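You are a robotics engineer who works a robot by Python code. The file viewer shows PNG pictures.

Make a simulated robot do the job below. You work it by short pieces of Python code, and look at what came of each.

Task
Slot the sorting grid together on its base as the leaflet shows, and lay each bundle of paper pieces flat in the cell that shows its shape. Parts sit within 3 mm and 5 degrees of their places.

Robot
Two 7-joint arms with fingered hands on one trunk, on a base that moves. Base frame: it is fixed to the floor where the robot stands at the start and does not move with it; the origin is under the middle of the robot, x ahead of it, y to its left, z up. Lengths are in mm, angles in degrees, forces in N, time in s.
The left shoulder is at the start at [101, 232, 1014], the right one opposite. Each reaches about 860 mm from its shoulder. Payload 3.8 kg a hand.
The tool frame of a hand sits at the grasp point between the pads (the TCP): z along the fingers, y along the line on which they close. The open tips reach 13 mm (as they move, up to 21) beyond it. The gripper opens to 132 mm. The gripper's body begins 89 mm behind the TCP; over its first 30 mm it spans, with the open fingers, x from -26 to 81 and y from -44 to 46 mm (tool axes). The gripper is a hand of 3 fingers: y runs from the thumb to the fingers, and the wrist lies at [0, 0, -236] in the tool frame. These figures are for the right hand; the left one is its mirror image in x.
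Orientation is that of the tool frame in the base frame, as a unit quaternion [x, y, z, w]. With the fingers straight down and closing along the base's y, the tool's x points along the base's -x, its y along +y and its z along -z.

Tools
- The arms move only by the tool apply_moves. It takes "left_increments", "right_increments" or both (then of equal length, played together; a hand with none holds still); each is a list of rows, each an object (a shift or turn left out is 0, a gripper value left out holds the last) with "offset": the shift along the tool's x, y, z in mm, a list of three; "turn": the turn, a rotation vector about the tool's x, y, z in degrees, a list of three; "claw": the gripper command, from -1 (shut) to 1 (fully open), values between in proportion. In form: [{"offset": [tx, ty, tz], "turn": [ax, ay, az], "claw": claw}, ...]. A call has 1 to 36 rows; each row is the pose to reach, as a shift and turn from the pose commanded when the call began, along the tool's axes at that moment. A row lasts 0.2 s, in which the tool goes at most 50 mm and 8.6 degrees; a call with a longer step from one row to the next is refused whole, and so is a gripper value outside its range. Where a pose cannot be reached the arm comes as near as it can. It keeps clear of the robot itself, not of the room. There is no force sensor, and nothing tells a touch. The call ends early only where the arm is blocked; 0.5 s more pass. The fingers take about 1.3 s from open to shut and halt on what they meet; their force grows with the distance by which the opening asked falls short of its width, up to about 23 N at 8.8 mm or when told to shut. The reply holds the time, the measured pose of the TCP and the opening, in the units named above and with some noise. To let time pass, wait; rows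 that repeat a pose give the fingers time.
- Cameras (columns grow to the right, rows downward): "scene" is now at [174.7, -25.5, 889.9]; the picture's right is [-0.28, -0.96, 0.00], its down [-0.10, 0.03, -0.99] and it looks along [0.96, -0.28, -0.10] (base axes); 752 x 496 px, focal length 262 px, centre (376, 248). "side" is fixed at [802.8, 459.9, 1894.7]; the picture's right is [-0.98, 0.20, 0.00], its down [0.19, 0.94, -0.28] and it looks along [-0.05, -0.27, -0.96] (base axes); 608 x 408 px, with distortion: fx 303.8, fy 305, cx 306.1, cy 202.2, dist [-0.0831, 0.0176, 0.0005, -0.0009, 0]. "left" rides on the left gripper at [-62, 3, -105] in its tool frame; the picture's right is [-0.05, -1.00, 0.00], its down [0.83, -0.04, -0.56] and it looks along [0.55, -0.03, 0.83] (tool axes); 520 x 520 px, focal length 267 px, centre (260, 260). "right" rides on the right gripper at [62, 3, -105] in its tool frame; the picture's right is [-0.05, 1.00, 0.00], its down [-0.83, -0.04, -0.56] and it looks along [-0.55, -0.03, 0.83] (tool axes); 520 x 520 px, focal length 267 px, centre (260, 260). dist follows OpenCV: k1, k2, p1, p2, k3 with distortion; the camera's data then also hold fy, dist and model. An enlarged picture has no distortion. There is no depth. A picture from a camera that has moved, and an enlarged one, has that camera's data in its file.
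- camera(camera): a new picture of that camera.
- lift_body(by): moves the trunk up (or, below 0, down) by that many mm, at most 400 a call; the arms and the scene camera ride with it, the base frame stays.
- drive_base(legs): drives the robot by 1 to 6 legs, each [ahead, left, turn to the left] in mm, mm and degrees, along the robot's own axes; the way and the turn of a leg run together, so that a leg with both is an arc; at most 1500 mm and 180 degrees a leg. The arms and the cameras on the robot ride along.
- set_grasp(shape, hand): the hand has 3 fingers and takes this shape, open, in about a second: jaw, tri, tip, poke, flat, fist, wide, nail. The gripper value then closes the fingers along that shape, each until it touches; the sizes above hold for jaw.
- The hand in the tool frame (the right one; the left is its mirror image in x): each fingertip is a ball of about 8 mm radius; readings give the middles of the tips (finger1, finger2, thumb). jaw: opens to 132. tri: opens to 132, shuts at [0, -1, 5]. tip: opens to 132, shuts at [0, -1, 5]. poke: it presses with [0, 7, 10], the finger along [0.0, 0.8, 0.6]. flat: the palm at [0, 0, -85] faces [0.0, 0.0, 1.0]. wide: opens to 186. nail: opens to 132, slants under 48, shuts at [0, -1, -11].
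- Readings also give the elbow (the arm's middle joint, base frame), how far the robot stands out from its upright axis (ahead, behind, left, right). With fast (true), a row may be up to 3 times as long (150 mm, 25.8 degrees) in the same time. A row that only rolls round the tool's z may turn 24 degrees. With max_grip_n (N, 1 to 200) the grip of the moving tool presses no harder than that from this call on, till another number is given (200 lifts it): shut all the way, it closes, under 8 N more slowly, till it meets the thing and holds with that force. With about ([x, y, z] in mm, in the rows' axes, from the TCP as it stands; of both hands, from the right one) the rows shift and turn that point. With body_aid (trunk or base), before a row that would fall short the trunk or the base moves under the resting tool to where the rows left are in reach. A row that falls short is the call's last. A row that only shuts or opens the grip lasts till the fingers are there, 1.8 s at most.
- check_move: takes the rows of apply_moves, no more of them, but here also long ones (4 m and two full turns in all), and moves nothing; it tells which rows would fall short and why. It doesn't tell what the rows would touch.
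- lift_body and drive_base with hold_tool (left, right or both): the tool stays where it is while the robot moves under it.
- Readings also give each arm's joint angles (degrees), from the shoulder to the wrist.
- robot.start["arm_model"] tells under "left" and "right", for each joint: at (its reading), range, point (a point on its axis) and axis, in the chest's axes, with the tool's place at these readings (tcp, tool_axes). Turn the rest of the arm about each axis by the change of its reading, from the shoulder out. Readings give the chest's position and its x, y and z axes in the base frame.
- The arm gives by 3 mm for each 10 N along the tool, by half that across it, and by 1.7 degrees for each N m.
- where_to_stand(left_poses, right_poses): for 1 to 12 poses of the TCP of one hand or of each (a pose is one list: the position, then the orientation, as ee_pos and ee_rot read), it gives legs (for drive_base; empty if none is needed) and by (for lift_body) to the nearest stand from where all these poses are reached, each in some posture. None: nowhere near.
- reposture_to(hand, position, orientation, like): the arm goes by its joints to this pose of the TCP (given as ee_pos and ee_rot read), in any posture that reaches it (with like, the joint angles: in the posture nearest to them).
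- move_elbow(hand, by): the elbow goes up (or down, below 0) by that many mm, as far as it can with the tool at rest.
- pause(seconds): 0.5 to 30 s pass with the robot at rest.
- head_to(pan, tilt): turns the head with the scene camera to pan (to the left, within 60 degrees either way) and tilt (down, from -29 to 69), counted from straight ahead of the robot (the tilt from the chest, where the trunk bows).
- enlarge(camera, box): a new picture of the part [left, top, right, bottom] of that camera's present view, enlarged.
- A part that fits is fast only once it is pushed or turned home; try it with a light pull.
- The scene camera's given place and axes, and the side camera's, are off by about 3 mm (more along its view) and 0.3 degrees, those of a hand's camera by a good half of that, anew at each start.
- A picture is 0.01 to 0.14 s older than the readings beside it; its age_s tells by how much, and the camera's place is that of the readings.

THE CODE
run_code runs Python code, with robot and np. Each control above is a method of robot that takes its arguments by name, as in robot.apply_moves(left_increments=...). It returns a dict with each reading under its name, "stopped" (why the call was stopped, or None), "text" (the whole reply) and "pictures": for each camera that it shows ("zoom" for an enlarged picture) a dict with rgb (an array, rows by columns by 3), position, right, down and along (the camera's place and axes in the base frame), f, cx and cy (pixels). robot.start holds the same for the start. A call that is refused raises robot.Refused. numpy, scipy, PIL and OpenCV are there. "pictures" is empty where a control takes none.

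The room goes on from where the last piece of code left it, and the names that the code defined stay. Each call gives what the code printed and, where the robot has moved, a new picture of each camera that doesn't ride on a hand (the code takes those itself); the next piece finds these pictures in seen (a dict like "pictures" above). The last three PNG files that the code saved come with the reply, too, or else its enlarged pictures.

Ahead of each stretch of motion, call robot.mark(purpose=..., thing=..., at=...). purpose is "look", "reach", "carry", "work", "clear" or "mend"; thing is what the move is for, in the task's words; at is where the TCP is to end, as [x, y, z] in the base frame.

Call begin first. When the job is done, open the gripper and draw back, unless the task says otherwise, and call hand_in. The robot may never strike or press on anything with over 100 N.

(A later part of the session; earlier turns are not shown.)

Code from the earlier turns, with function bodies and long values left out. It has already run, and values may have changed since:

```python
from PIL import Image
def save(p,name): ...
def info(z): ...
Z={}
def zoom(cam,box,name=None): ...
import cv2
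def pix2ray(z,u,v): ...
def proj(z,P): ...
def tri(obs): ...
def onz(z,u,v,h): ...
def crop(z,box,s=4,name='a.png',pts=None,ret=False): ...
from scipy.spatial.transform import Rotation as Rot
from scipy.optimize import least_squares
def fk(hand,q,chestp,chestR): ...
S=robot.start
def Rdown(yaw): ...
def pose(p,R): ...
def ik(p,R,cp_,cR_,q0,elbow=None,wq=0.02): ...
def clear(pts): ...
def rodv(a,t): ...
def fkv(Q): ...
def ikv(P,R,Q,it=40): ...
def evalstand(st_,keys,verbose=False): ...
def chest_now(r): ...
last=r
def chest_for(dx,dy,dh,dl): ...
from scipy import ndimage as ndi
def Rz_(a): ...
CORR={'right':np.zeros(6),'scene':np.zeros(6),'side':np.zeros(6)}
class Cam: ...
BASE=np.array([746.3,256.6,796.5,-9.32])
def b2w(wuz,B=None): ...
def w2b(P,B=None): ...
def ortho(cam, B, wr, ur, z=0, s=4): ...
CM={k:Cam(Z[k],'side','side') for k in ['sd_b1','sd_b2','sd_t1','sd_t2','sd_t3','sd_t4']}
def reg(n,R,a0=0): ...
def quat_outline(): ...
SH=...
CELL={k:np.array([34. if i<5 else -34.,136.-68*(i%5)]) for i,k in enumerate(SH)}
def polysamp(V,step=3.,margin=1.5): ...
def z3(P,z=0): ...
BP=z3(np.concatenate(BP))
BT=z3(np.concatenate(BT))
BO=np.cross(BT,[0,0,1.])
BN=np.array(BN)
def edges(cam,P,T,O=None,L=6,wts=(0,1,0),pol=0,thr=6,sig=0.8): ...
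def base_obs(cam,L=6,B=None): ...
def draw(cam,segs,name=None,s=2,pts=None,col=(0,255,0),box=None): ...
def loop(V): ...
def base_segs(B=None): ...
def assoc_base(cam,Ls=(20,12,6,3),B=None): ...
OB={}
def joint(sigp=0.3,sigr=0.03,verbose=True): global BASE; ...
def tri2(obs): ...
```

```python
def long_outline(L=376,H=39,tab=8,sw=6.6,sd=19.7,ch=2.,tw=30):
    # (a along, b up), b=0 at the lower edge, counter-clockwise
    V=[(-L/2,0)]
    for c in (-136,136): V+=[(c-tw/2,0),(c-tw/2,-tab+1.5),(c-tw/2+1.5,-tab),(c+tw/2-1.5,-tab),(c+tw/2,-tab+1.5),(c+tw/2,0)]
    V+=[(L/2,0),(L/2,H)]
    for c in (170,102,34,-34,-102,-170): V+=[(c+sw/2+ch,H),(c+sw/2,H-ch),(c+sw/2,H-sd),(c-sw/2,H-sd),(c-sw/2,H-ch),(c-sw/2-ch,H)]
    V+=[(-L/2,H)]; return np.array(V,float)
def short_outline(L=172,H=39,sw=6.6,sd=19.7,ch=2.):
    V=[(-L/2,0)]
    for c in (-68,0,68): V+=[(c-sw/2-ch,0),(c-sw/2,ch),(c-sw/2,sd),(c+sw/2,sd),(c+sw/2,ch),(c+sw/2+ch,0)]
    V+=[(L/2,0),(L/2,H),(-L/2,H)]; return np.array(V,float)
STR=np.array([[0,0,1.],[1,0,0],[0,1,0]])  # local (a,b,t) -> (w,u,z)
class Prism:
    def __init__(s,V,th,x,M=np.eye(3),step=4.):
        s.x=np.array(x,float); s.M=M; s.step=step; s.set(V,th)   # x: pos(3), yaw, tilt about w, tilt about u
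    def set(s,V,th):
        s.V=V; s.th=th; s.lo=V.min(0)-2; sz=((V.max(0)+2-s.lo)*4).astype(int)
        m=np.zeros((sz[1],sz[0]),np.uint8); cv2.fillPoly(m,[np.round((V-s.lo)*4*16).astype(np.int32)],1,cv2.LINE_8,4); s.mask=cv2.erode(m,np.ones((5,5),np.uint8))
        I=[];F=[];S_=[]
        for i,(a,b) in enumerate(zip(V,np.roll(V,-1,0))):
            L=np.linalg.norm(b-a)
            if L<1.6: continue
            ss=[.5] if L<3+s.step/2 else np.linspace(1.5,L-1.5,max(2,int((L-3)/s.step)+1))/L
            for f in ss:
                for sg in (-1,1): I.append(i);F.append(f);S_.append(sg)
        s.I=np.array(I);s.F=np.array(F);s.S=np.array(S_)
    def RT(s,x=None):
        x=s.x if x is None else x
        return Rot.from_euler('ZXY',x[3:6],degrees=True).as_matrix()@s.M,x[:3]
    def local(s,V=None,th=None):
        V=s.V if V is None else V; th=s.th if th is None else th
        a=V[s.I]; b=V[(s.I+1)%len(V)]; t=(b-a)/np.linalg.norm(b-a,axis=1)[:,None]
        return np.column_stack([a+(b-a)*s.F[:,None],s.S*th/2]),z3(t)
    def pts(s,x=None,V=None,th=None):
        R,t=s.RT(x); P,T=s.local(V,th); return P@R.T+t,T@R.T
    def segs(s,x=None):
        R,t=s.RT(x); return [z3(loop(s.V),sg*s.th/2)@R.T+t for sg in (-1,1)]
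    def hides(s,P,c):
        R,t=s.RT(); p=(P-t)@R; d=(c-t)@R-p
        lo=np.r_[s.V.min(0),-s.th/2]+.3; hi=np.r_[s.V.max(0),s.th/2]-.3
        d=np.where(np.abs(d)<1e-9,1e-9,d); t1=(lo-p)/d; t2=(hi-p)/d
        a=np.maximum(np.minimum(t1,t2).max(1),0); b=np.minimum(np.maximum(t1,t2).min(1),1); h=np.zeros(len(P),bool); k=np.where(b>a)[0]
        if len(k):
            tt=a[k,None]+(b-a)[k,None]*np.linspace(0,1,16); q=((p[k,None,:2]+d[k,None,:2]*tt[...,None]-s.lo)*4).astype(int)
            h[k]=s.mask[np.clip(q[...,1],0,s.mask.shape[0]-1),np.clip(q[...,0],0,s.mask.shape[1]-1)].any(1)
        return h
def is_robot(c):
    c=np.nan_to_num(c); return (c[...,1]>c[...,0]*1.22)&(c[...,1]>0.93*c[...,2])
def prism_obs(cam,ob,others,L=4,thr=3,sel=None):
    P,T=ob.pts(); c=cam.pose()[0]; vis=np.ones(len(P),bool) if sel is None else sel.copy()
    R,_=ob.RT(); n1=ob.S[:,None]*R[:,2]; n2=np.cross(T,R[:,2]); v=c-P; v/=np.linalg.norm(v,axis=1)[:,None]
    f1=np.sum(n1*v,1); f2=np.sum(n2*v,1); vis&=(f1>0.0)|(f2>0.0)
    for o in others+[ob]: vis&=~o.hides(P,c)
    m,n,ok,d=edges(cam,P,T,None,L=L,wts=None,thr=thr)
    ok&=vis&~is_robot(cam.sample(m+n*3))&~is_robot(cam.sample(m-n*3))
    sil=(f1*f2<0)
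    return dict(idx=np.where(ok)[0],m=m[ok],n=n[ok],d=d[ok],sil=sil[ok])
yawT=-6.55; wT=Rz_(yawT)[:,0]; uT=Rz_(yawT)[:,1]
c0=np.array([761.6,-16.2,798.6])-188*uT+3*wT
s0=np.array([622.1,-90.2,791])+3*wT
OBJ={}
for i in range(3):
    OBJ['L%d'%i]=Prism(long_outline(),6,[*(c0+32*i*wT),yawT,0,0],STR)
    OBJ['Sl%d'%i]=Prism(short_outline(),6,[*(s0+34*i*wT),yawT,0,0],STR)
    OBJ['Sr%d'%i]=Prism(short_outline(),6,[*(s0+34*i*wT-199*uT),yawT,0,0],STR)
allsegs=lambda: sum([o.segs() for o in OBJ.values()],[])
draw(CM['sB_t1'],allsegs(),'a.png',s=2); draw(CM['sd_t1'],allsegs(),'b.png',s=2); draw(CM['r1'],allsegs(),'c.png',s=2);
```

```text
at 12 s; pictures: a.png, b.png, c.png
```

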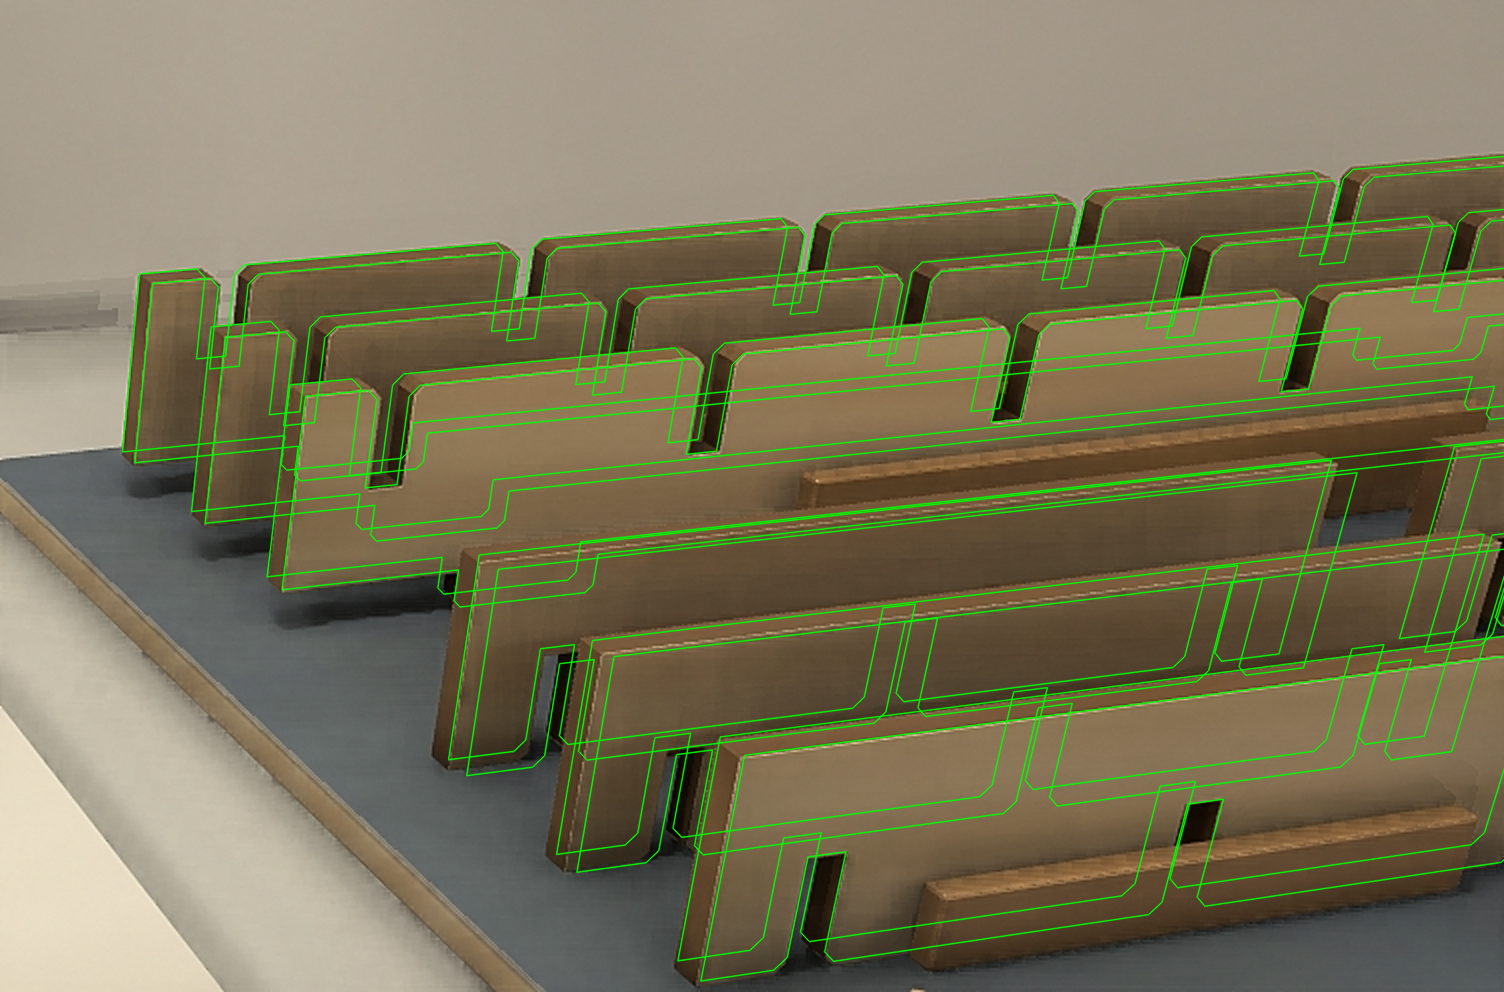

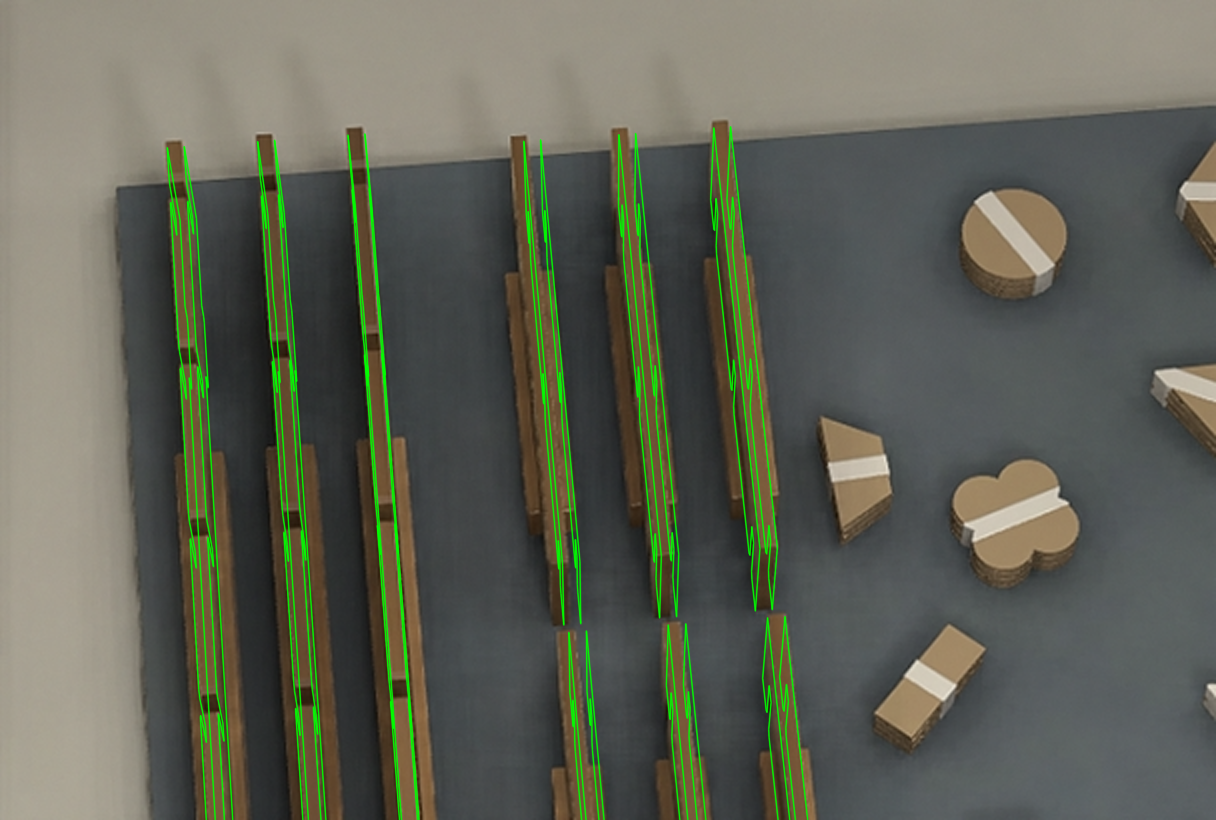

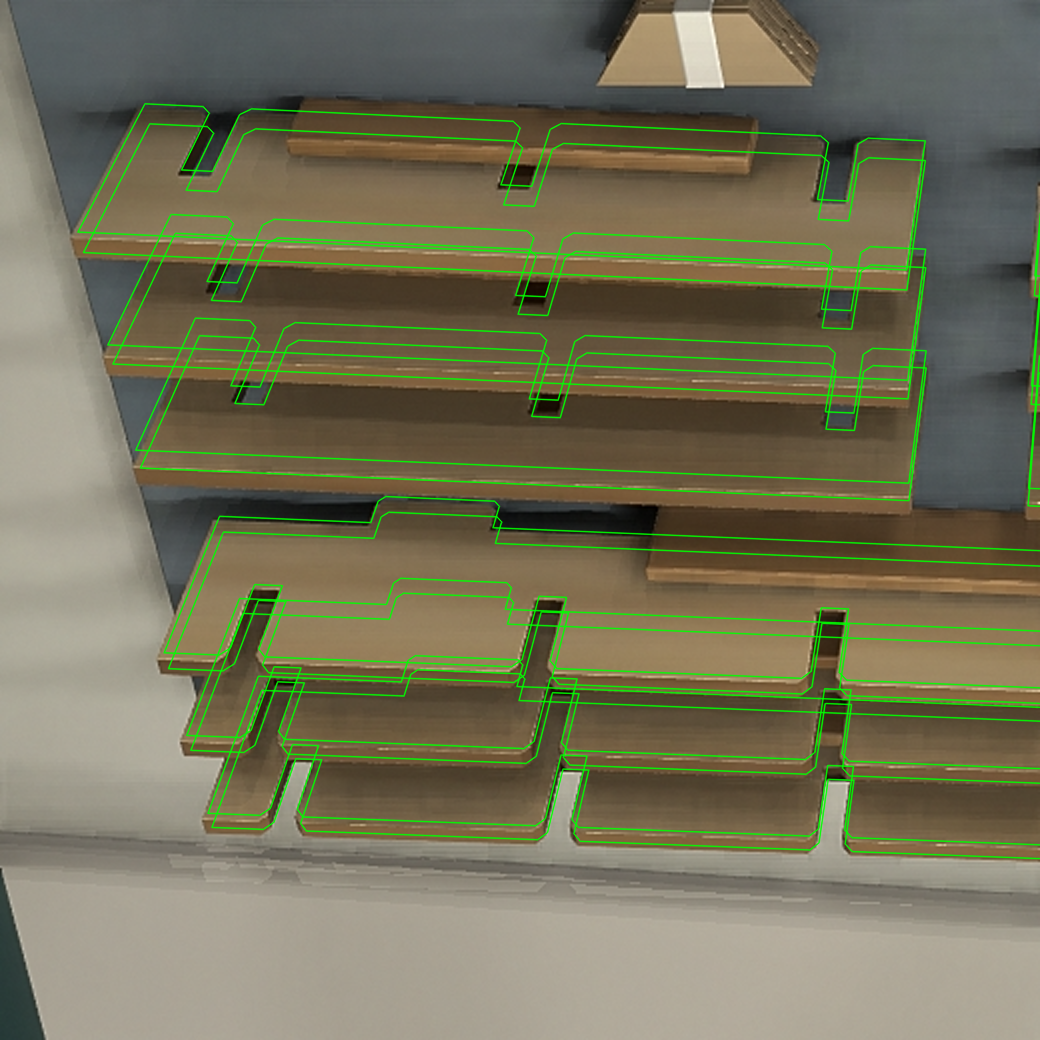

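```python
for i in range(3):
    OBJ['Sl%d'%i].x[:3]=s0+36*i*wT; OBJ['Sr%d'%i].x[:3]=s0+36*i*wT-199*uT+0.8*wT
HOLD=[]
for k,o in OBJ.items():
    hl=80 if k[0]=='L' else 54; zb=790.5; ht=22 if k[0]=='L' else 13
    HOLD.append(Prism(np.array([[-hl,0],[hl,0],[hl,ht],[-hl,ht]],float),19,[o.x[0],o.x[1],zb,yawT,0,0],STR))
DIM=dict(LL=376.,LS=172.,H=39.,tab=8.,sw=6.6,sd=19.7,th=6.,tw=30.)
def outl(k,D): return long_outline(D['LL'],D['H'],D['tab'],D['sw'],D['sd'],2.,D['tw']) if k[0]=='L' else short_outline(D['LS'],D['H'],D['sw'],D['sd'])
from scipy.sparse import lil_matrix
class Prob:
    def __init__(s): s.blocks={}; s.terms=[]
    def add(s,name,x0,prior=None,sig=None):
        s.blocks[name]=np.array(x0,float).copy()
        if sig is not None:
            pr=np.zeros(len(s.blocks[name])) if prior is None else np.array(prior,float).copy(); sg=np.array(sig,float)
            s.terms.append((lambda x,pr=pr,sg=sg:(x-pr)/sg,[name],None,1.))
    def term(s,f,names,rob=None,w=1.): s.terms.append((f,names,rob,w))
    def solve(s,it=6):
        off={};n=0
        for k,v in s.blocks.items(): off[k]=n; n+=len(v)
        for _ in range(it):
            A=np.zeros((n,n)); g=np.zeros(n); s.cost=0
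            for f,names,rob,w in s.terms:
                a=[s.blocks[k] for k in names]; r=f(*a); J=[];ix=[]
                if len(r)==0: continue
                for j,k in enumerate(names):
                    for i in range(len(a[j])):
                        b=list(a); b[j]=a[j].copy(); b[j][i]+=1e-3; J.append((f(*b)-r)/1e-3); ix.append(off[k]+i)
                J=np.array(J).T; W=w*w*(np.ones(len(r)) if rob is None else 1/(1+(r/rob)**2))
                A[np.ix_(ix,ix)]+=J.T@(J*W[:,None]); g[ix]+=J.T@(W*r); s.cost+=np.sum(W*r*r)
            d=-np.linalg.solve(A+1e-9*np.eye(n),g)
            for k in s.blocks: s.blocks[k]=s.blocks[k]+d[off[k]:off[k]+len(s.blocks[k])]
        Cv=np.linalg.inv(A+1e-9*np.eye(n)); s.sd={k:np.sqrt(np.diag(Cv))[off[k]:off[k]+len(s.blocks[k])] for k in s.blocks}
        return s.blocks
SIG={'right':np.r_[[1.7]*3,[.17]*3],'scene':np.r_[3,3,5,[.3]*3],'side':np.r_[3,3,5,[.3]*3]}
TRAYC=['sd_t1','sd_t2','r1','r2','rB_tray2','sB_t1','sB_t2','sB_t3','s_tray']
TRAYOBJ={k:o for k,o in OBJ.items()}
SO={}   # (cam,obj)->obs
def observe_tray(cams,L,present=None):
    for ck in cams:
        pres=present or list(TRAYOBJ)
        for k in pres:
            o=prism_obs(CM[ck],TRAYOBJ[k],[TRAYOBJ[j] for j in pres if j!=k]+HOLD,L=L)
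            if len(o['idx'])>8: o['I']=TRAYOBJ[k].I[o['idx']];o['F']=TRAYOBJ[k].F[o['idx']];o['S']=TRAYOBJ[k].S[o['idx']]; SO[ck,k]=o
EXT={}
def joint2(rob=0.7,sigp=0.25,sigr=0.03,it=5,verbose=True,dims=True):
    global BASE
    pb=Prob(); pb.add('B',BASE)
    for k in CORR: pb.add(k,CORR[k],None,SIG[k])
    pb.add('D',list(DIM.values()),list(DIM.values()),[2 if dims else 1e-3]*len(DIM))
    for ck in set(list(OB)+[c for c,k in SO]):
        p=CM[ck].pid
        if 'E'+p not in pb.blocks: pb.add('E'+p,EXT.get(p,np.zeros(6)),None,np.r_[[sigp]*3,[sigr]*3]*(0.01 if p=='side' else 1))
    for ck,o in OB.items():
        c=CM[ck]; pb.add('dl'+ck,[0],None,[0.5])
        pb.term(lambda B,C_,E,dl,c=c,o=o:np.sum((c.proj(b2w(BP[o['idx']],B),C_+E)-o['m'])*o['n'],1)+dl,['B',c.kind,'E'+c.pid,'dl'+ck],rob,min(1,(60/len(o['idx']))**.5)/0.4)
    for k,ob in TRAYOBJ.items(): pb.add(k,ob.x,np.r_[ob.x[:4],0,0],[50,50,50,5,.3,1.5])
    for (ck,k),o in SO.items():
        c=CM[ck]; ob=TRAYOBJ[k]
        def f(x,C_,E,D,c=c,o=o,ob=ob,k=k):
            D=dict(zip(DIM,D)); V=outl(k,D); a=V[o['I']]; b=V[(o['I']+1)%len(V)]; R,t=ob.RT(x)
            P=np.column_stack([a+(b-a)*o['F'][:,None],o['S']*D['th']/2])@R.T+t
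            return np.sum((c.proj(P,C_+E)-o['m'])*o['n'],1)
        pb.term(f,[k,c.kind,'E'+c.pid,'D'],rob,min(1,(20/len(o['idx']))**.5)/0.6)
    b=pb.solve(it); BASE=b['B']
    for k in CORR: CORR[k]=b[k]
    DIM.update(dict(zip(DIM,b['D'].tolist())))
    for k,ob in TRAYOBJ.items(): ob.x=b[k]; ob.set(outl(k,DIM),DIM['th'])
    for k in b:
        if k[0]=='E': EXT[k[1:]]=b[k]
    for c in CM.values(): c.extra=EXT.get(c.pid,np.zeros(6))
    if verbose:
        print('cost',round(pb.cost),'base',BASE,pb.sd['B']); print({k:round(v,2) for k,v in DIM.items()})
        for k in list(CORR)+list(TRAYOBJ)+[k for k in b if k[0]=='E']: print(k,b[k],pb.sd[k])
    return pb
for L,rob in [(6,2),(4,1),(3,.6)]:
    observe_tray(TRAYC,L); pb=joint2(rob=rob,it=4,verbose=(L==3))
draw(CM['sB_t1'],[],'a.png',s=2,pts=np.concatenate([o['m'] for (c,k),o in SO.items() if c=='sB_t1'])); draw(CM['r2'],allsegs(),'c.png',s=2);
```

```text
cost 601 base [742.49 255.52 799.53  -9.3 ] [0.45 0.73 1.31 0.06]
{'LL': 378.02, 'LS': 173.64, 'H': 39.67, 'tab': 9.5, 'sw': 6.78, 'sd': 20.21, 'th': 5.79, 'tw': 29.81}
right [-1.14  1.83  1.55  0.04  0.09 -0.13] [0.6  0.85 1.13 0.04 0.04 0.05]
scene [-0.71 -0.46  0.56  0.39 -0.12 -0.26] [0.56 1.31 0.54 0.03 0.06 0.03]
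side [ 0.92 -1.11 -3.47  0.09  0.11 -0.08] [1.9  1.8  1.17 0.09 0.09 0.06]
L0 [ 743.6  -203.7   798.03   -6.25   -0.01    0.49] [0.55 0.74 1.32 0.06 0.03 0.2 ]
Sl0 [625.29 -90.14 790.    -6.31  -0.06   0.4 ] [0.48 0.67 1.32 0.07 0.05 0.17]
Sr0 [ 603.62 -289.04  790.08   -6.3    -0.04    0.24] [0.6  0.67 1.33 0.07 0.06 0.18]
L1 [ 775.56 -207.27  797.99   -6.27   -0.04    0.32] [0.56 0.76 1.32 0.06 0.03 0.24]
Sl1 [661.25 -94.18 789.91  -6.31  -0.1   -0.09] [0.49 0.69 1.32 0.07 0.05 0.22]
Sr1 [ 639.4  -292.97  789.94   -6.32    0.04    0.27] [0.61 0.69 1.33 0.08 0.07 0.25]
L2 [ 807.52 -210.81  797.92   -6.25   -0.      0.01] [0.56 0.78 1.32 0.06 0.03 0.25]
Sl2 [697.28 -98.35 789.63  -6.31  -0.24  -0.17] [0.5  0.71 1.32 0.08 0.05 0.23]
Sr2 [ 675.31 -297.04  789.82   -6.3    -0.1     0.35] [0.61 0.71 1.33 0.08 0.06 0.23]
Eside [ 0. -0. -0.  0.  0. -0.] [0. 0. 0. 0. 0. 0.]
ErB [ 0.    0.11  0.05 -0.02  0.01 -0.  ] [0.23 0.23 0.23 0.03 0.02 0.02]
EsB [ 0.05 -0.04  0.01  0.    0.01 -0.01] [0.24 0.21 0.24 0.02 0.02 0.02]
ErA [-0.03 -0.07 -0.01  0.02 -0.   -0.  ] [0.23 0.23 0.23 0.03 0.02 0.02]
EsA [-0.05  0.03 -0.01 -0.   -0.01  0.  ] [0.24 0.21 0.24 0.02 0.02 0.02]
at 12 s; pictures: a.png, c.png
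```

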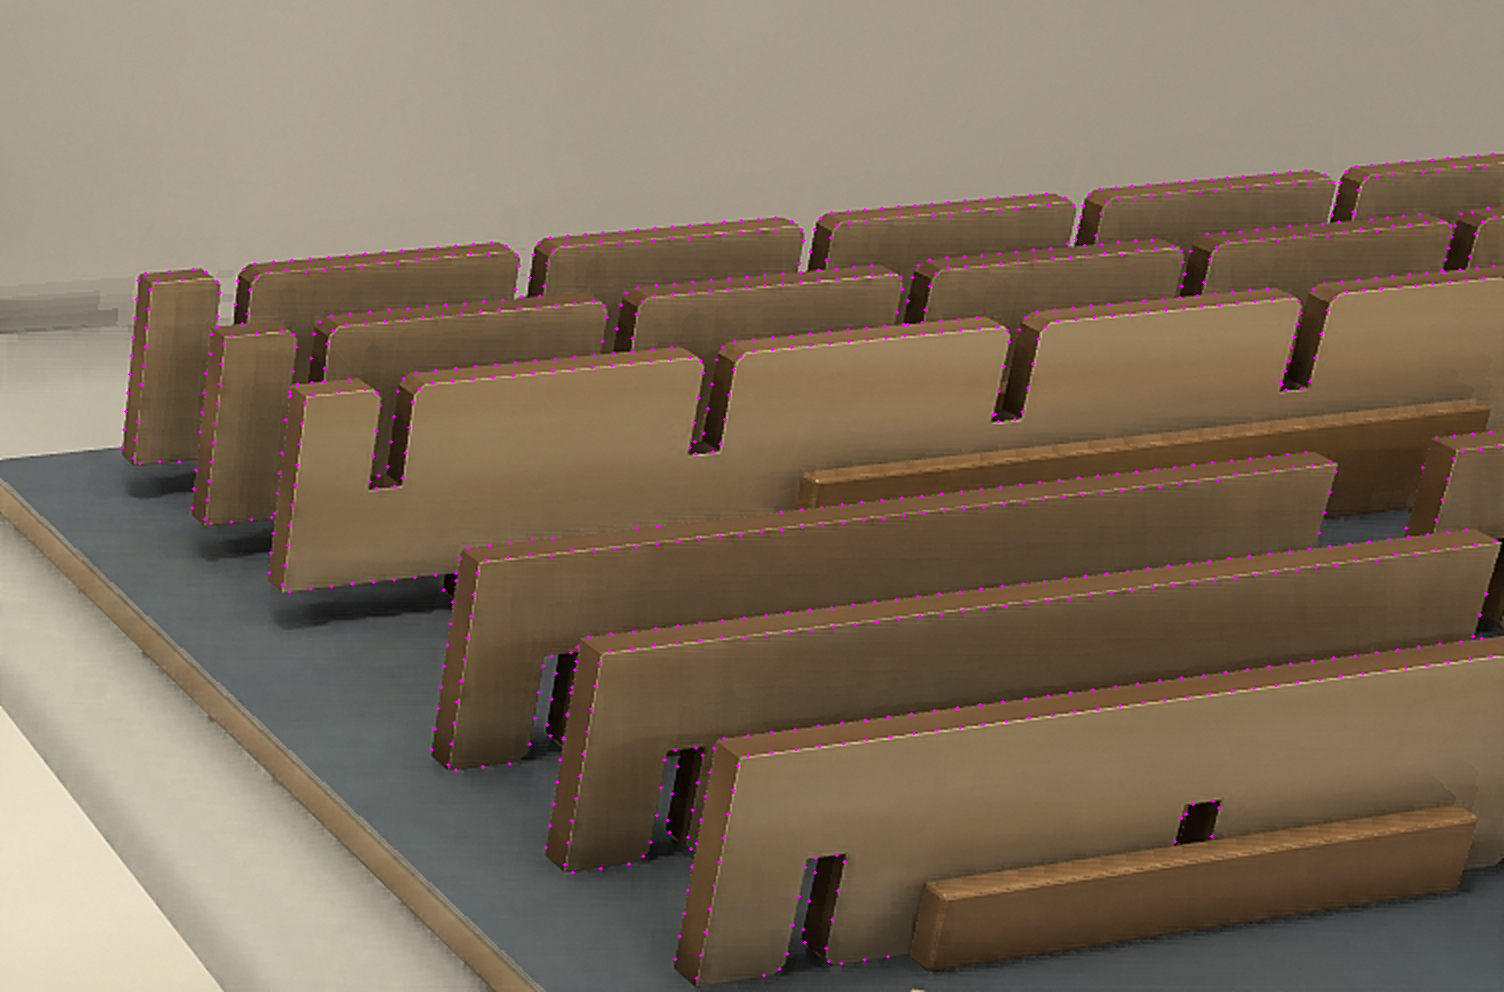

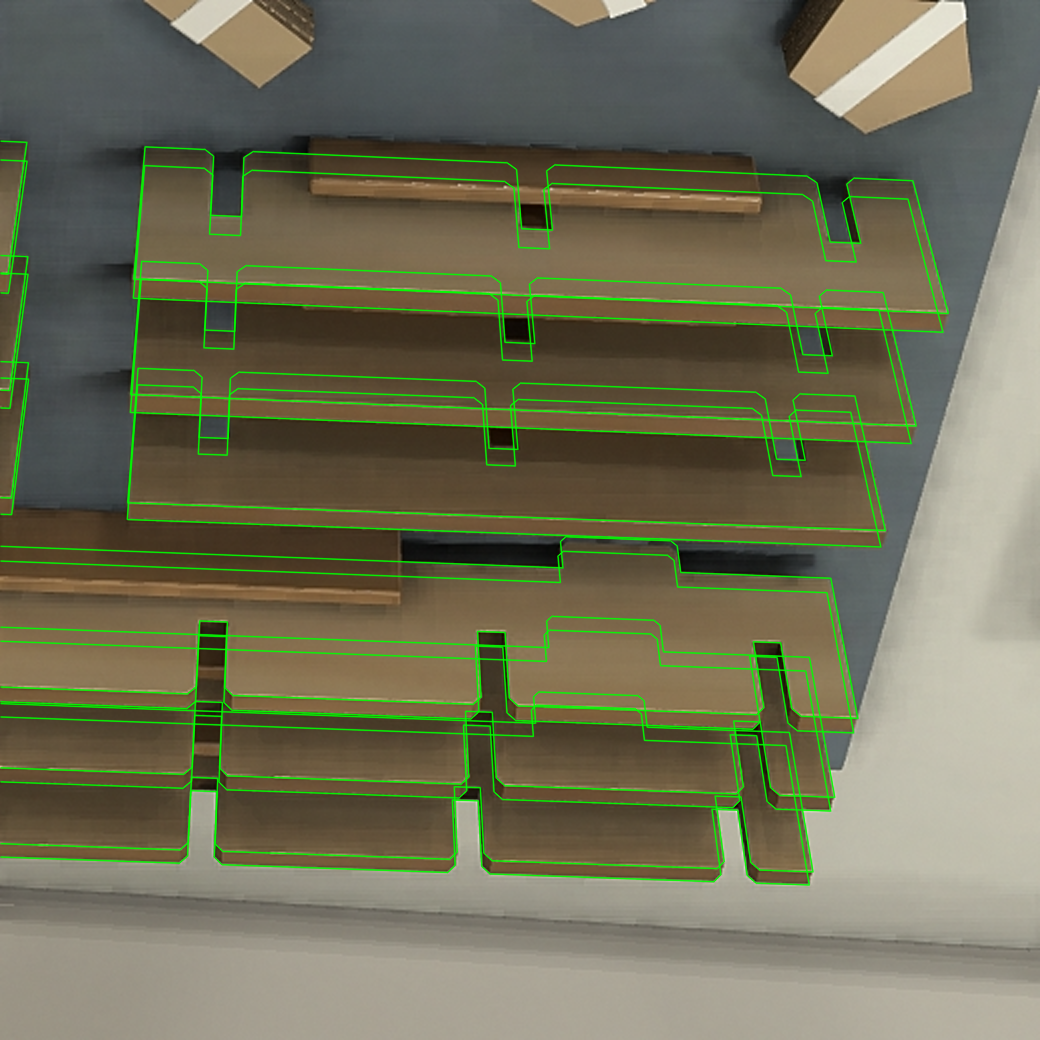

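```python
DIM.update(LL=378.,LS=174.,H=40.,tab=8.,sw=6.6,sd=20.2,th=6.,tw=30.)
observe_tray(TRAYC,3); pb=joint2(rob=.6,it=3,verbose=False,dims=False); print(BASE,TRAYOBJ['L0'].x)
def vR(v): return Rdown(v[3])@Rot.from_rotvec(np.radians([v[4],v[5],0])).as_matrix()
def R2v(R,yaw0):
    s=least_squares(lambda a:Rot.from_matrix(vR(np.r_[0,0,0,a]).T@R).as_rotvec(),[yaw0,0,0]); return s.x
def meas(r=None):
    r=r or last
    return np.r_[r['right_ee_pos'],R2v(Rot.from_quat(r['right_ee_rot']).as_matrix(),CMD[3]),r['right_grip_width']]
CMD=np.array([0,0,0,24.4,0,0,132.]); CMD[:6]=meas()[:6]; print(CMD)
OPEN=132.
def plan(wps,blend=30.,ease=True):
    """wps: list of (7-vector, mm per row). returns list of 7-vectors, one a row"""
    pts=[CMD.copy()]+[np.array(w[0],float) for w in wps]; sp=[w[1] for w in wps]
    def ln(a,b): return max(np.linalg.norm(b[:3]-a[:3]),np.linalg.norm(b[3:6]-a[3:6])*5,1e-6)
    D=[pts[0]];Sp=[]
    for i in range(1,len(pts)):
        a,b=D[-1],pts[i]
        if i<len(pts)-1:
            c=pts[i+1]; bl=wps[i-1][2] if len(wps[i-1])>2 else blend
            r1=min(bl/ln(pts[i-1],b),.5); r2=min(bl/ln(b,c),.5); b1=b+(pts[i-1]-b)*r1; b2=b+(c-b)*r2
            for t in np.linspace(0,1,60)[1:]: D.append(a+(b1-a)*t); Sp.append(sp[i-1])
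            for t in np.linspace(0,1,30)[1:]: D.append((1-t)**2*b1+2*t*(1-t)*b+t*t*b2); Sp.append(sp[i-1]*(1-t)+sp[i]*t)
        else:
            for t in np.linspace(0,1,60)[1:]: D.append(a+(b-a)*t); Sp.append(sp[i-1])
    D=np.array(D); d=np.diff(D,axis=0); ds=np.linalg.norm(d[:,:3],axis=1); da=np.linalg.norm(d[:,3:6],axis=1)
    e=np.maximum(np.maximum(ds,da*47/8.2),1e-7)
    v=np.minimum(e/np.maximum(ds/np.array(Sp),1e-9),47.)
    if ease:
        acc=16.; v[0]=min(v[0],7); v[-1]=min(v[-1],4)
        for i in range(1,len(v)): v[i]=min(v[i],np.sqrt(v[i-1]**2+2*acc*e[i]))
        for i in range(len(v)-2,-1,-1): v[i]=min(v[i],np.sqrt(v[i+1]**2+2*acc*e[i]))
    T=np.r_[0,np.cumsum(e/v)]; n=max(1,int(np.ceil(T[-1]-1e-6)))
    return [np.array([np.interp(t,T,D[:,k]) for k in range(7)]) for t in np.linspace(0,T[-1],n+1)[1:]]
def torows(vs):
    R0=vR(CMD); rows=[]
    for v in vs:
        rows.append({'offset':(R0.T@(v[:3]-CMD[:3])).round(3).tolist(),'turn':np.degrees(Rot.from_matrix(R0.T@vR(v)).as_rotvec()).round(4).tolist(),'claw':float(np.clip(-1+2*v[6]/OPEN,-1,1))})
    return rows
def armpts(r=None):
    r=r or last; return fk('right',r['right_joint angles'],*chest_now(r))[2]
def report(r=None):
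    r=r or last; m=meas(r)
    print('t',r['t'],'stopped',r['stopped'],'| meas',m,'err',(m-CMD)[:6],'\n  q',r['right_joint angles'],'elbow',r['right_elbow'],'leaf',round(clear(armpts(r))),'tips',r['right_fingertips'])
def play(vs,check=True,**kw):
    global CMD,last
    assert len(vs)<=36,len(vs)
    rows=torows(vs)
    if check:
        c=robot.check_move(right_increments=rows)['text']
        if not c.startswith('every row is in reach'): print('NOT RUN:',c); return None
    r=robot.apply_moves(right_increments=rows,**kw); last=r; CMD=vs[-1].copy()
    if r['stopped'] or 'short' in r['text']: print(r['text'])
    if r['stopped'] and 'measured' in str(r['stopped']): CMD[:6]=meas()[:6]
    report(); return r
def go(wps,blend=30.,**kw): return play(plan(wps,blend),**kw)
x=TRAYOBJ['L0'].x
hov=np.array([x[0],x[1],868,x[3]-90,0,0,14.])
vs=plan([(hov+[0,0,50,0,0,0,0],47),(hov,25)],blend=45); print(len(vs))
print(robot.check_move(right_increments=torows(vs))['text'])
```

```text
[742.65 255.42 799.55  -9.29] [ 743.97 -203.96  797.86   -6.26   -0.02    0.19]
[ 449.6  317.1 1260.6   24.6    0.     0.   132. ]
20
every row is in reach
right fingertips at the last pose, as now bent (base frame): [[819.0, -200.0, 865.0], [816.0, -223.0, 865.0], [669.0, -195.0, 866.0]]
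at 12 s; pictures: scene, side
```

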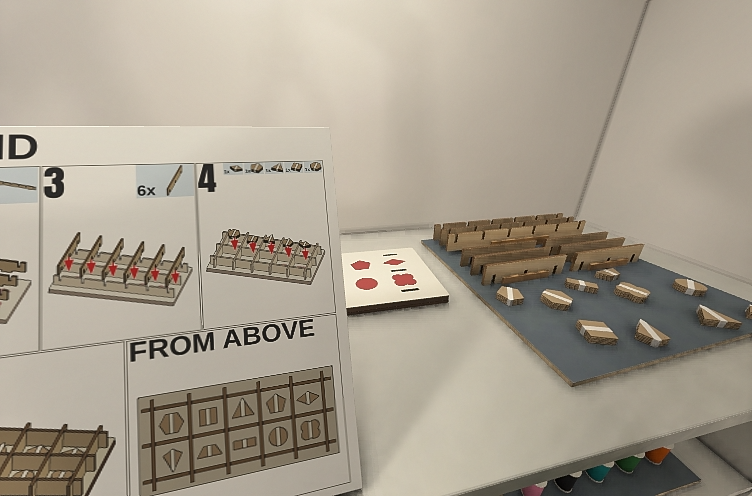

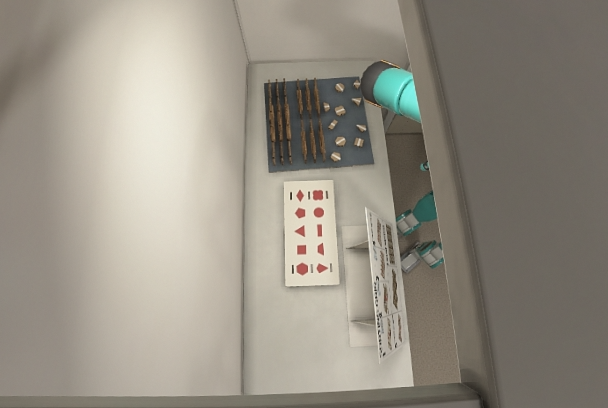

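```python
robot.mark(purpose='reach',thing='first long strip',at=[744,-204,828])
play(vs)
NP=[0]
def shot(cam='right',box=None,name=None,pid=None,key=None):
    z=zoom(cam,box) if box is not None else robot.camera(camera=cam)['pictures'][cam]
    c=Cam(z,cam,'side' if cam=='side' else (pid or cam[0]+str(last['t']))); c.extra=EXT.get(c.pid,np.zeros(6)); c.z=z
    if name: save(z,name)
    if key: CM[key]=c
    return c
c=shot('right',name='a.png',key='h1'); print(info(c.z))
def boxat(cam,P,w):
    c=shot(cam); u,v=c.proj(P); h=w*c.rgb.shape[0]/c.rgb.shape[1]
    if cam=='side':
        x=(u-c.cx)/c.f;y=(v-c.cy)/c.f;r2=x*x+y*y;k=1-0.0831*r2+0.0176*r2*r2;u=c.cx+x*k*c.f;v=c.cy+y*k*305
    u=np.clip(u,w/2,c.rgb.shape[1]-w/2); v=np.clip(v,h/2,c.rgb.shape[0]-h/2)
    return [u-w/2,v-h/2,u+w/2,v+h/2]
c=shot('scene',boxat('scene',CMD[:3]+[0,0,15],126),'b.png',key='sC1')
```

```text
t 16.2 stopped None | meas [ 744.6  -204.8   871.4   -96.     -0.09   -0.08   13.3 ] err [ 0.63 -0.84  3.4   0.26 -0.09 -0.08] 
  q [72.0, 101.4, -98.0, 62.8, 124.1, -62.9, -1.3] elbow [477.8, -144.7, 1229.6] leaf 364 tips [[12.0, 14.7, 6.1], [-12.2, 15.2, 6.3], [0.5, -16.3, 3.8]]
{'position': [754.6, -143.5, 975.0], 'right': [0.9878, -0.1557, 0.0016], 'down': [-0.1303, -0.8211, 0.5557], 'along': [-0.0852, -0.5491, -0.8314], 'f': 267.2, 'cx': 260.0, 'cy': 260.0, 'age_s': 0.027}
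at 16 s; pictures: scene, side, a.png, b.png
```

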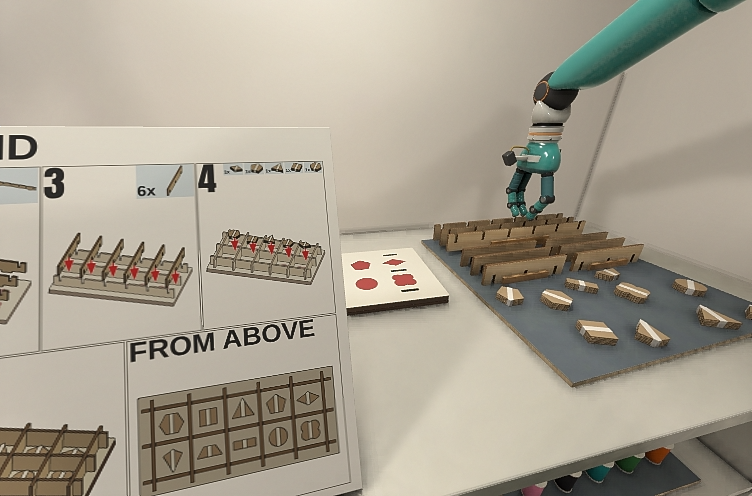

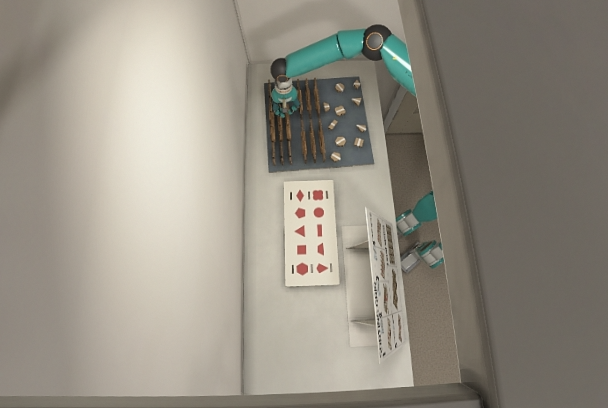

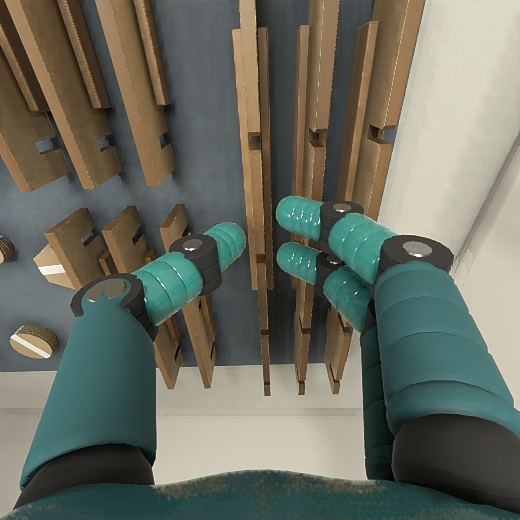

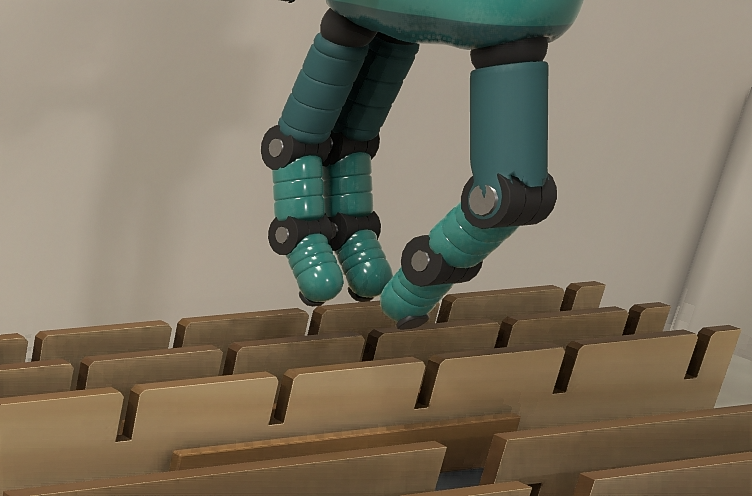

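```python
CM['h1a']=shot('right',[160,0,420,260]); CM['h1b']=shot('right',[0,0,260,260]); CM['h1c']=shot('right',[150,200,370,420])
CM['h1f']=shot('right',[60,110,470,400],'a.png')
CM['sC2']=shot('scene',[470,120,596,203],'b.png')
CM['sC3']=shot('scene',[420,200,546,283]); CM['sC4']=shot('scene',[530,200,656,283]); CM['sC_base']=shot('scene',[335,235,461,318])
OB['sC_base']=assoc_base(CM['sC_base'])
for L,rob in [(8,3),(4,1),(3,.6)]:
    observe_tray(['h1a','h1b','h1c','sC3','sC4'],L); pb=joint2(rob=rob,it=3,verbose=(L==3),dims=False)
draw(CM['h1'],allsegs(),'c.png',s=2);
```

```text
cost 905 base [742.25 255.97 798.71  -9.3 ] [0.34 0.3  0.95 0.04]
{'LL': 378.0, 'LS': 174.0, 'H': 40.0, 'tab': 8.0, 'sw': 6.6, 'sd': 20.2, 'th': 6.0, 'tw': 30.0}
right [-0.75  1.73  1.39  0.07  0.1  -0.14] [0.25 0.62 0.78 0.03 0.03 0.04]
scene [-1.17  0.27  0.34  0.38 -0.11 -0.26] [0.34 0.91 0.44 0.02 0.04 0.03]
side [-0.55 -0.74 -2.84  0.07  0.2  -0.12] [1.66 1.66 0.94 0.08 0.08 0.05]
L0 [ 743.62 -203.53  796.85   -6.26   -0.02    0.27] [0.23 0.3  0.95 0.04 0.03 0.14]
Sl0 [625.1  -89.94 788.79  -6.23   0.01   0.52] [0.21 0.25 0.95 0.05 0.04 0.12]
Sr0 [ 603.44 -289.    788.88   -6.27   -0.02    0.35] [0.25 0.25 0.96 0.05 0.05 0.15]
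L1 [ 775.52 -207.04  796.86   -6.28   -0.04    0.06] [0.23 0.32 0.95 0.05 0.03 0.13]
Sl1 [661.03 -93.9  788.67  -6.24  -0.04   0.16] [0.22 0.27 0.95 0.05 0.04 0.15]
Sr1 [ 639.14 -292.87  788.66   -6.27    0.12    0.58] [0.25 0.26 0.95 0.05 0.04 0.15]
L2 [ 807.42 -210.66  796.7    -6.28   -0.02    0.07] [0.23 0.34 0.96 0.05 0.03 0.13]
Sl2 [696.72 -97.88 788.5   -6.28  -0.23   0.39] [0.22 0.28 0.95 0.06 0.04 0.11]
Sr2 [ 674.99 -296.76  788.75   -6.24   -0.04    0.31] [0.25 0.27 0.96 0.05 0.05 0.12]
Eside [-0. -0. -0.  0.  0. -0.] [0. 0. 0. 0. 0. 0.]
Er16.2 [ 0.09  0.19 -0.34 -0.02  0.   -0.02] [0.24 0.23 0.2  0.03 0.03 0.02]
EsB [ 0.09  0.01 -0.02  0.    0.01 -0.01] [0.18 0.18 0.19 0.02 0.02 0.02]
ErB [ 0.02  0.13  0.26 -0.02  0.02  0.  ] [0.23 0.23 0.21 0.02 0.02 0.02]
EsA [-0.18  0.05  0.01  0.01 -0.01  0.01] [0.21 0.2  0.23 0.02 0.02 0.02]
Es16.2 [ 0.07 -0.06  0.02 -0.01  0.   -0.  ] [0.18 0.18 0.19 0.02 0.02 0.02]
ErA [-0.12 -0.28  0.11  0.04 -0.02  0.01] [0.23 0.22 0.21 0.02 0.02 0.02]
at 16 s; pictures: a.png, b.png, c.png
```

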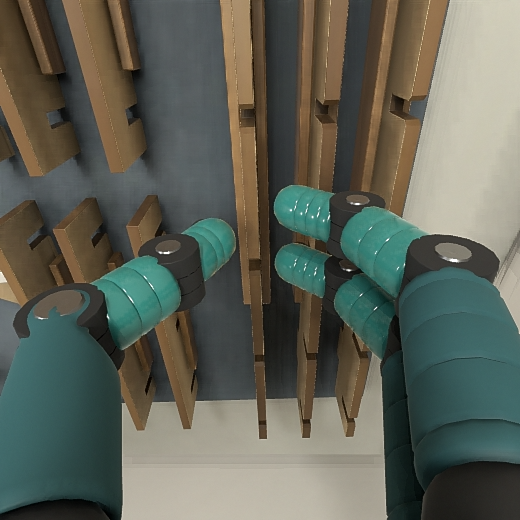

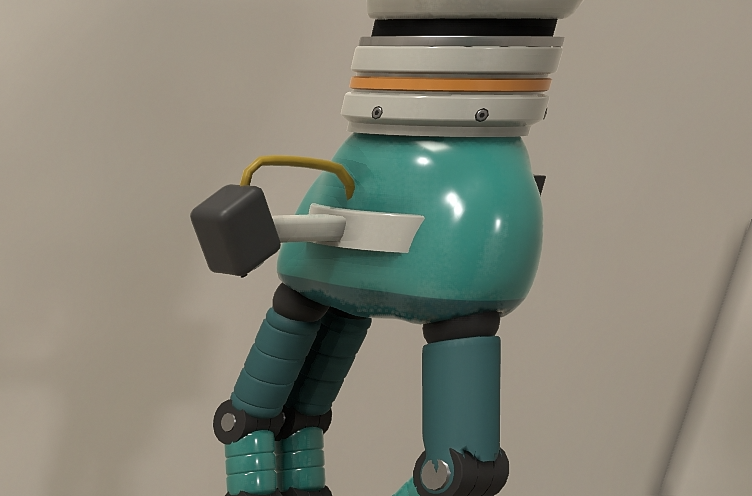

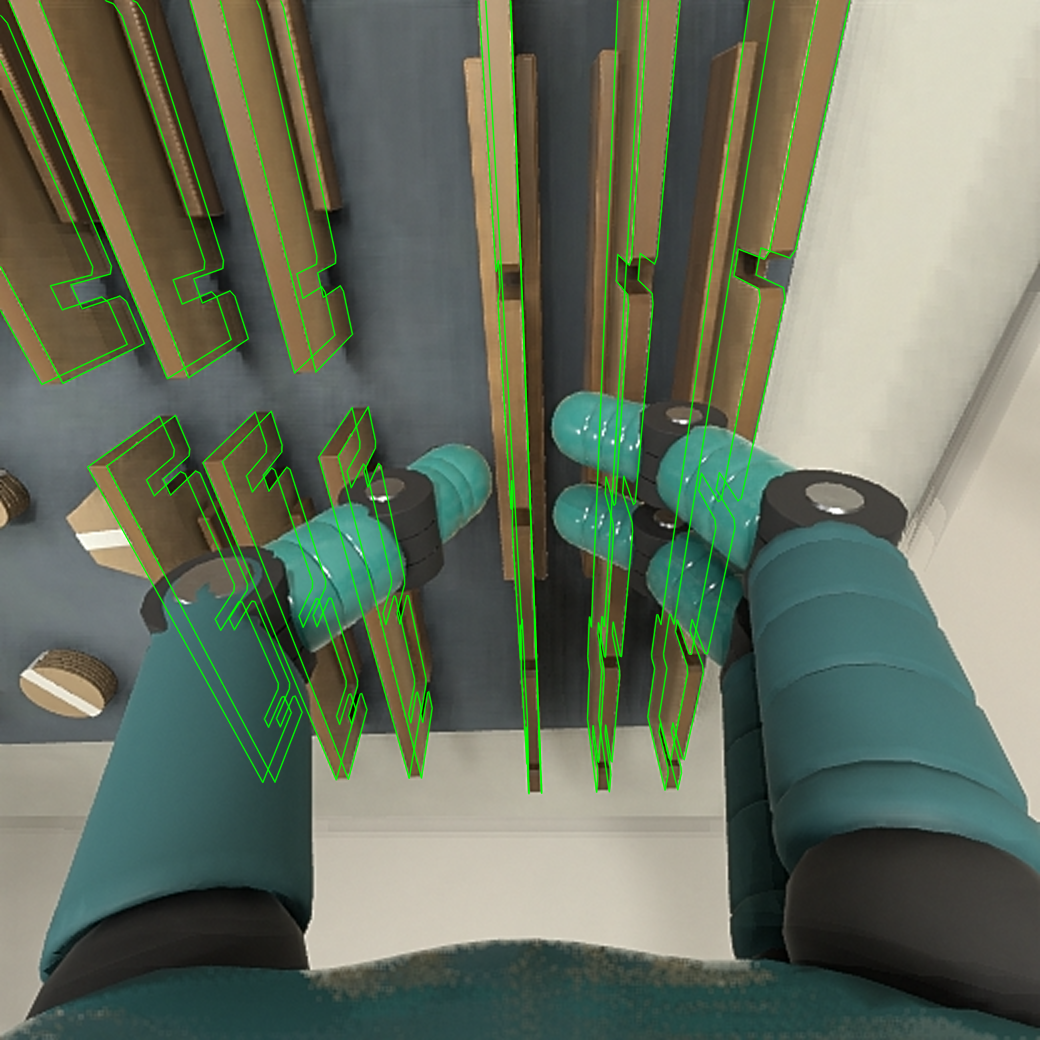

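```python
def toolRT(r=None):
    r=r or last; return Rot.from_quat(r['right_ee_rot']).as_matrix(),np.array(r['right_ee_pos'])
Rt,pt=toolRT()
for nm,a,b in [('f mid',(276,147),(453,252)),('f dist',(281,235),(356,201)),('t mid',(484,200),(58,302)),('t dist',(420,261),(168,246))]:
    P,e=tri2([('sC1',*a),('h1f',*b)]); print(nm,(P-pt)@Rt,e)
print('mount',(CM['h1'].p0-pt)@Rt, np.round(Rt.T@CM['h1'].R0,4).tolist())
R0t,p0t=toolRT(S); cA=Cam(Z['r_all'],'right','rA'); print('mount',(cA.p0-p0t)@R0t,np.round(R0t.T@cA.R0,4).tolist())
def onx(cam,uv,x,R,t):
    p,d=cam.rays(uv); p=(p-t)@R; d=d@R; return p+d*(x-p[0])/d[0]
cf2=Cam(Z['f2'],'right','rA'); cf3=Cam(Z['f3'],'right','rA')
for x in (21,23): print(onx(cf3,(375,95),x,R0t,p0t),onx(cf3,(456,216),x+1,R0t,p0t))
for x in (10,12): print(onx(cf2,(153,103),x,R0t,p0t),onx(cf2,(113,210),x+1,R0t,p0t))
# overlay tip balls
def sph(P,r,cam):
    p,R=cam.pose(); d=P-p; d/=np.linalg.norm(d); a=np.cross(d,R[:,0]); a/=np.linalg.norm(a); b=np.cross(d,a); t=np.linspace(0,2*np.pi,40)[:,None]
    return P+r*(np.cos(t)*a+np.sin(t)*b)
tips=np.array(last['right_fingertips'])@Rt.T+pt
draw(CM['sC1'],[sph(P,8,CM['sC1']) for P in tips],'a.png',s=3,box=(230,0,600,350),col=(255,255,0)); draw(CM['h1f'],[sph(P,8,CM['h1f']) for P in tips],'b.png',s=3,box=(100,150,440,350),col=(255,255,0));
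```

```text
f mid [ 20.    43.83 -41.83] [0.02 0.02]
f dist [19.05 31.67 -9.7 ] [0.43 0.43]
t mid [ 10.32 -45.8  -42.09] [0.3 0.3]
t dist [  8.97 -25.48 -14.76] [0.02 0.02]
mount [  61.87    3.69 -103.68] [[-0.0516, -0.831, -0.5539], [0.9987, -0.0429, -0.0286], [-0.0, -0.5546, 0.8321]]
mount [  62.8     3.09 -104.71] [[-0.0519, -0.8293, -0.5564], [0.9986, -0.0443, -0.0273], [-0.002, -0.5571, 0.8304]]
[ 21.   67.9 -20.1] [ 22.    56.39 -51.62]
[ 23.    64.59 -24.36] [ 24.    53.59 -54.36]
[ 10.   -70.11 -17.84] [ 11.   -57.45 -48.89]
[ 12.   -67.25 -21.26] [ 13.   -55.05 -51.13]
at 16 s; pictures: a.png, b.png
```

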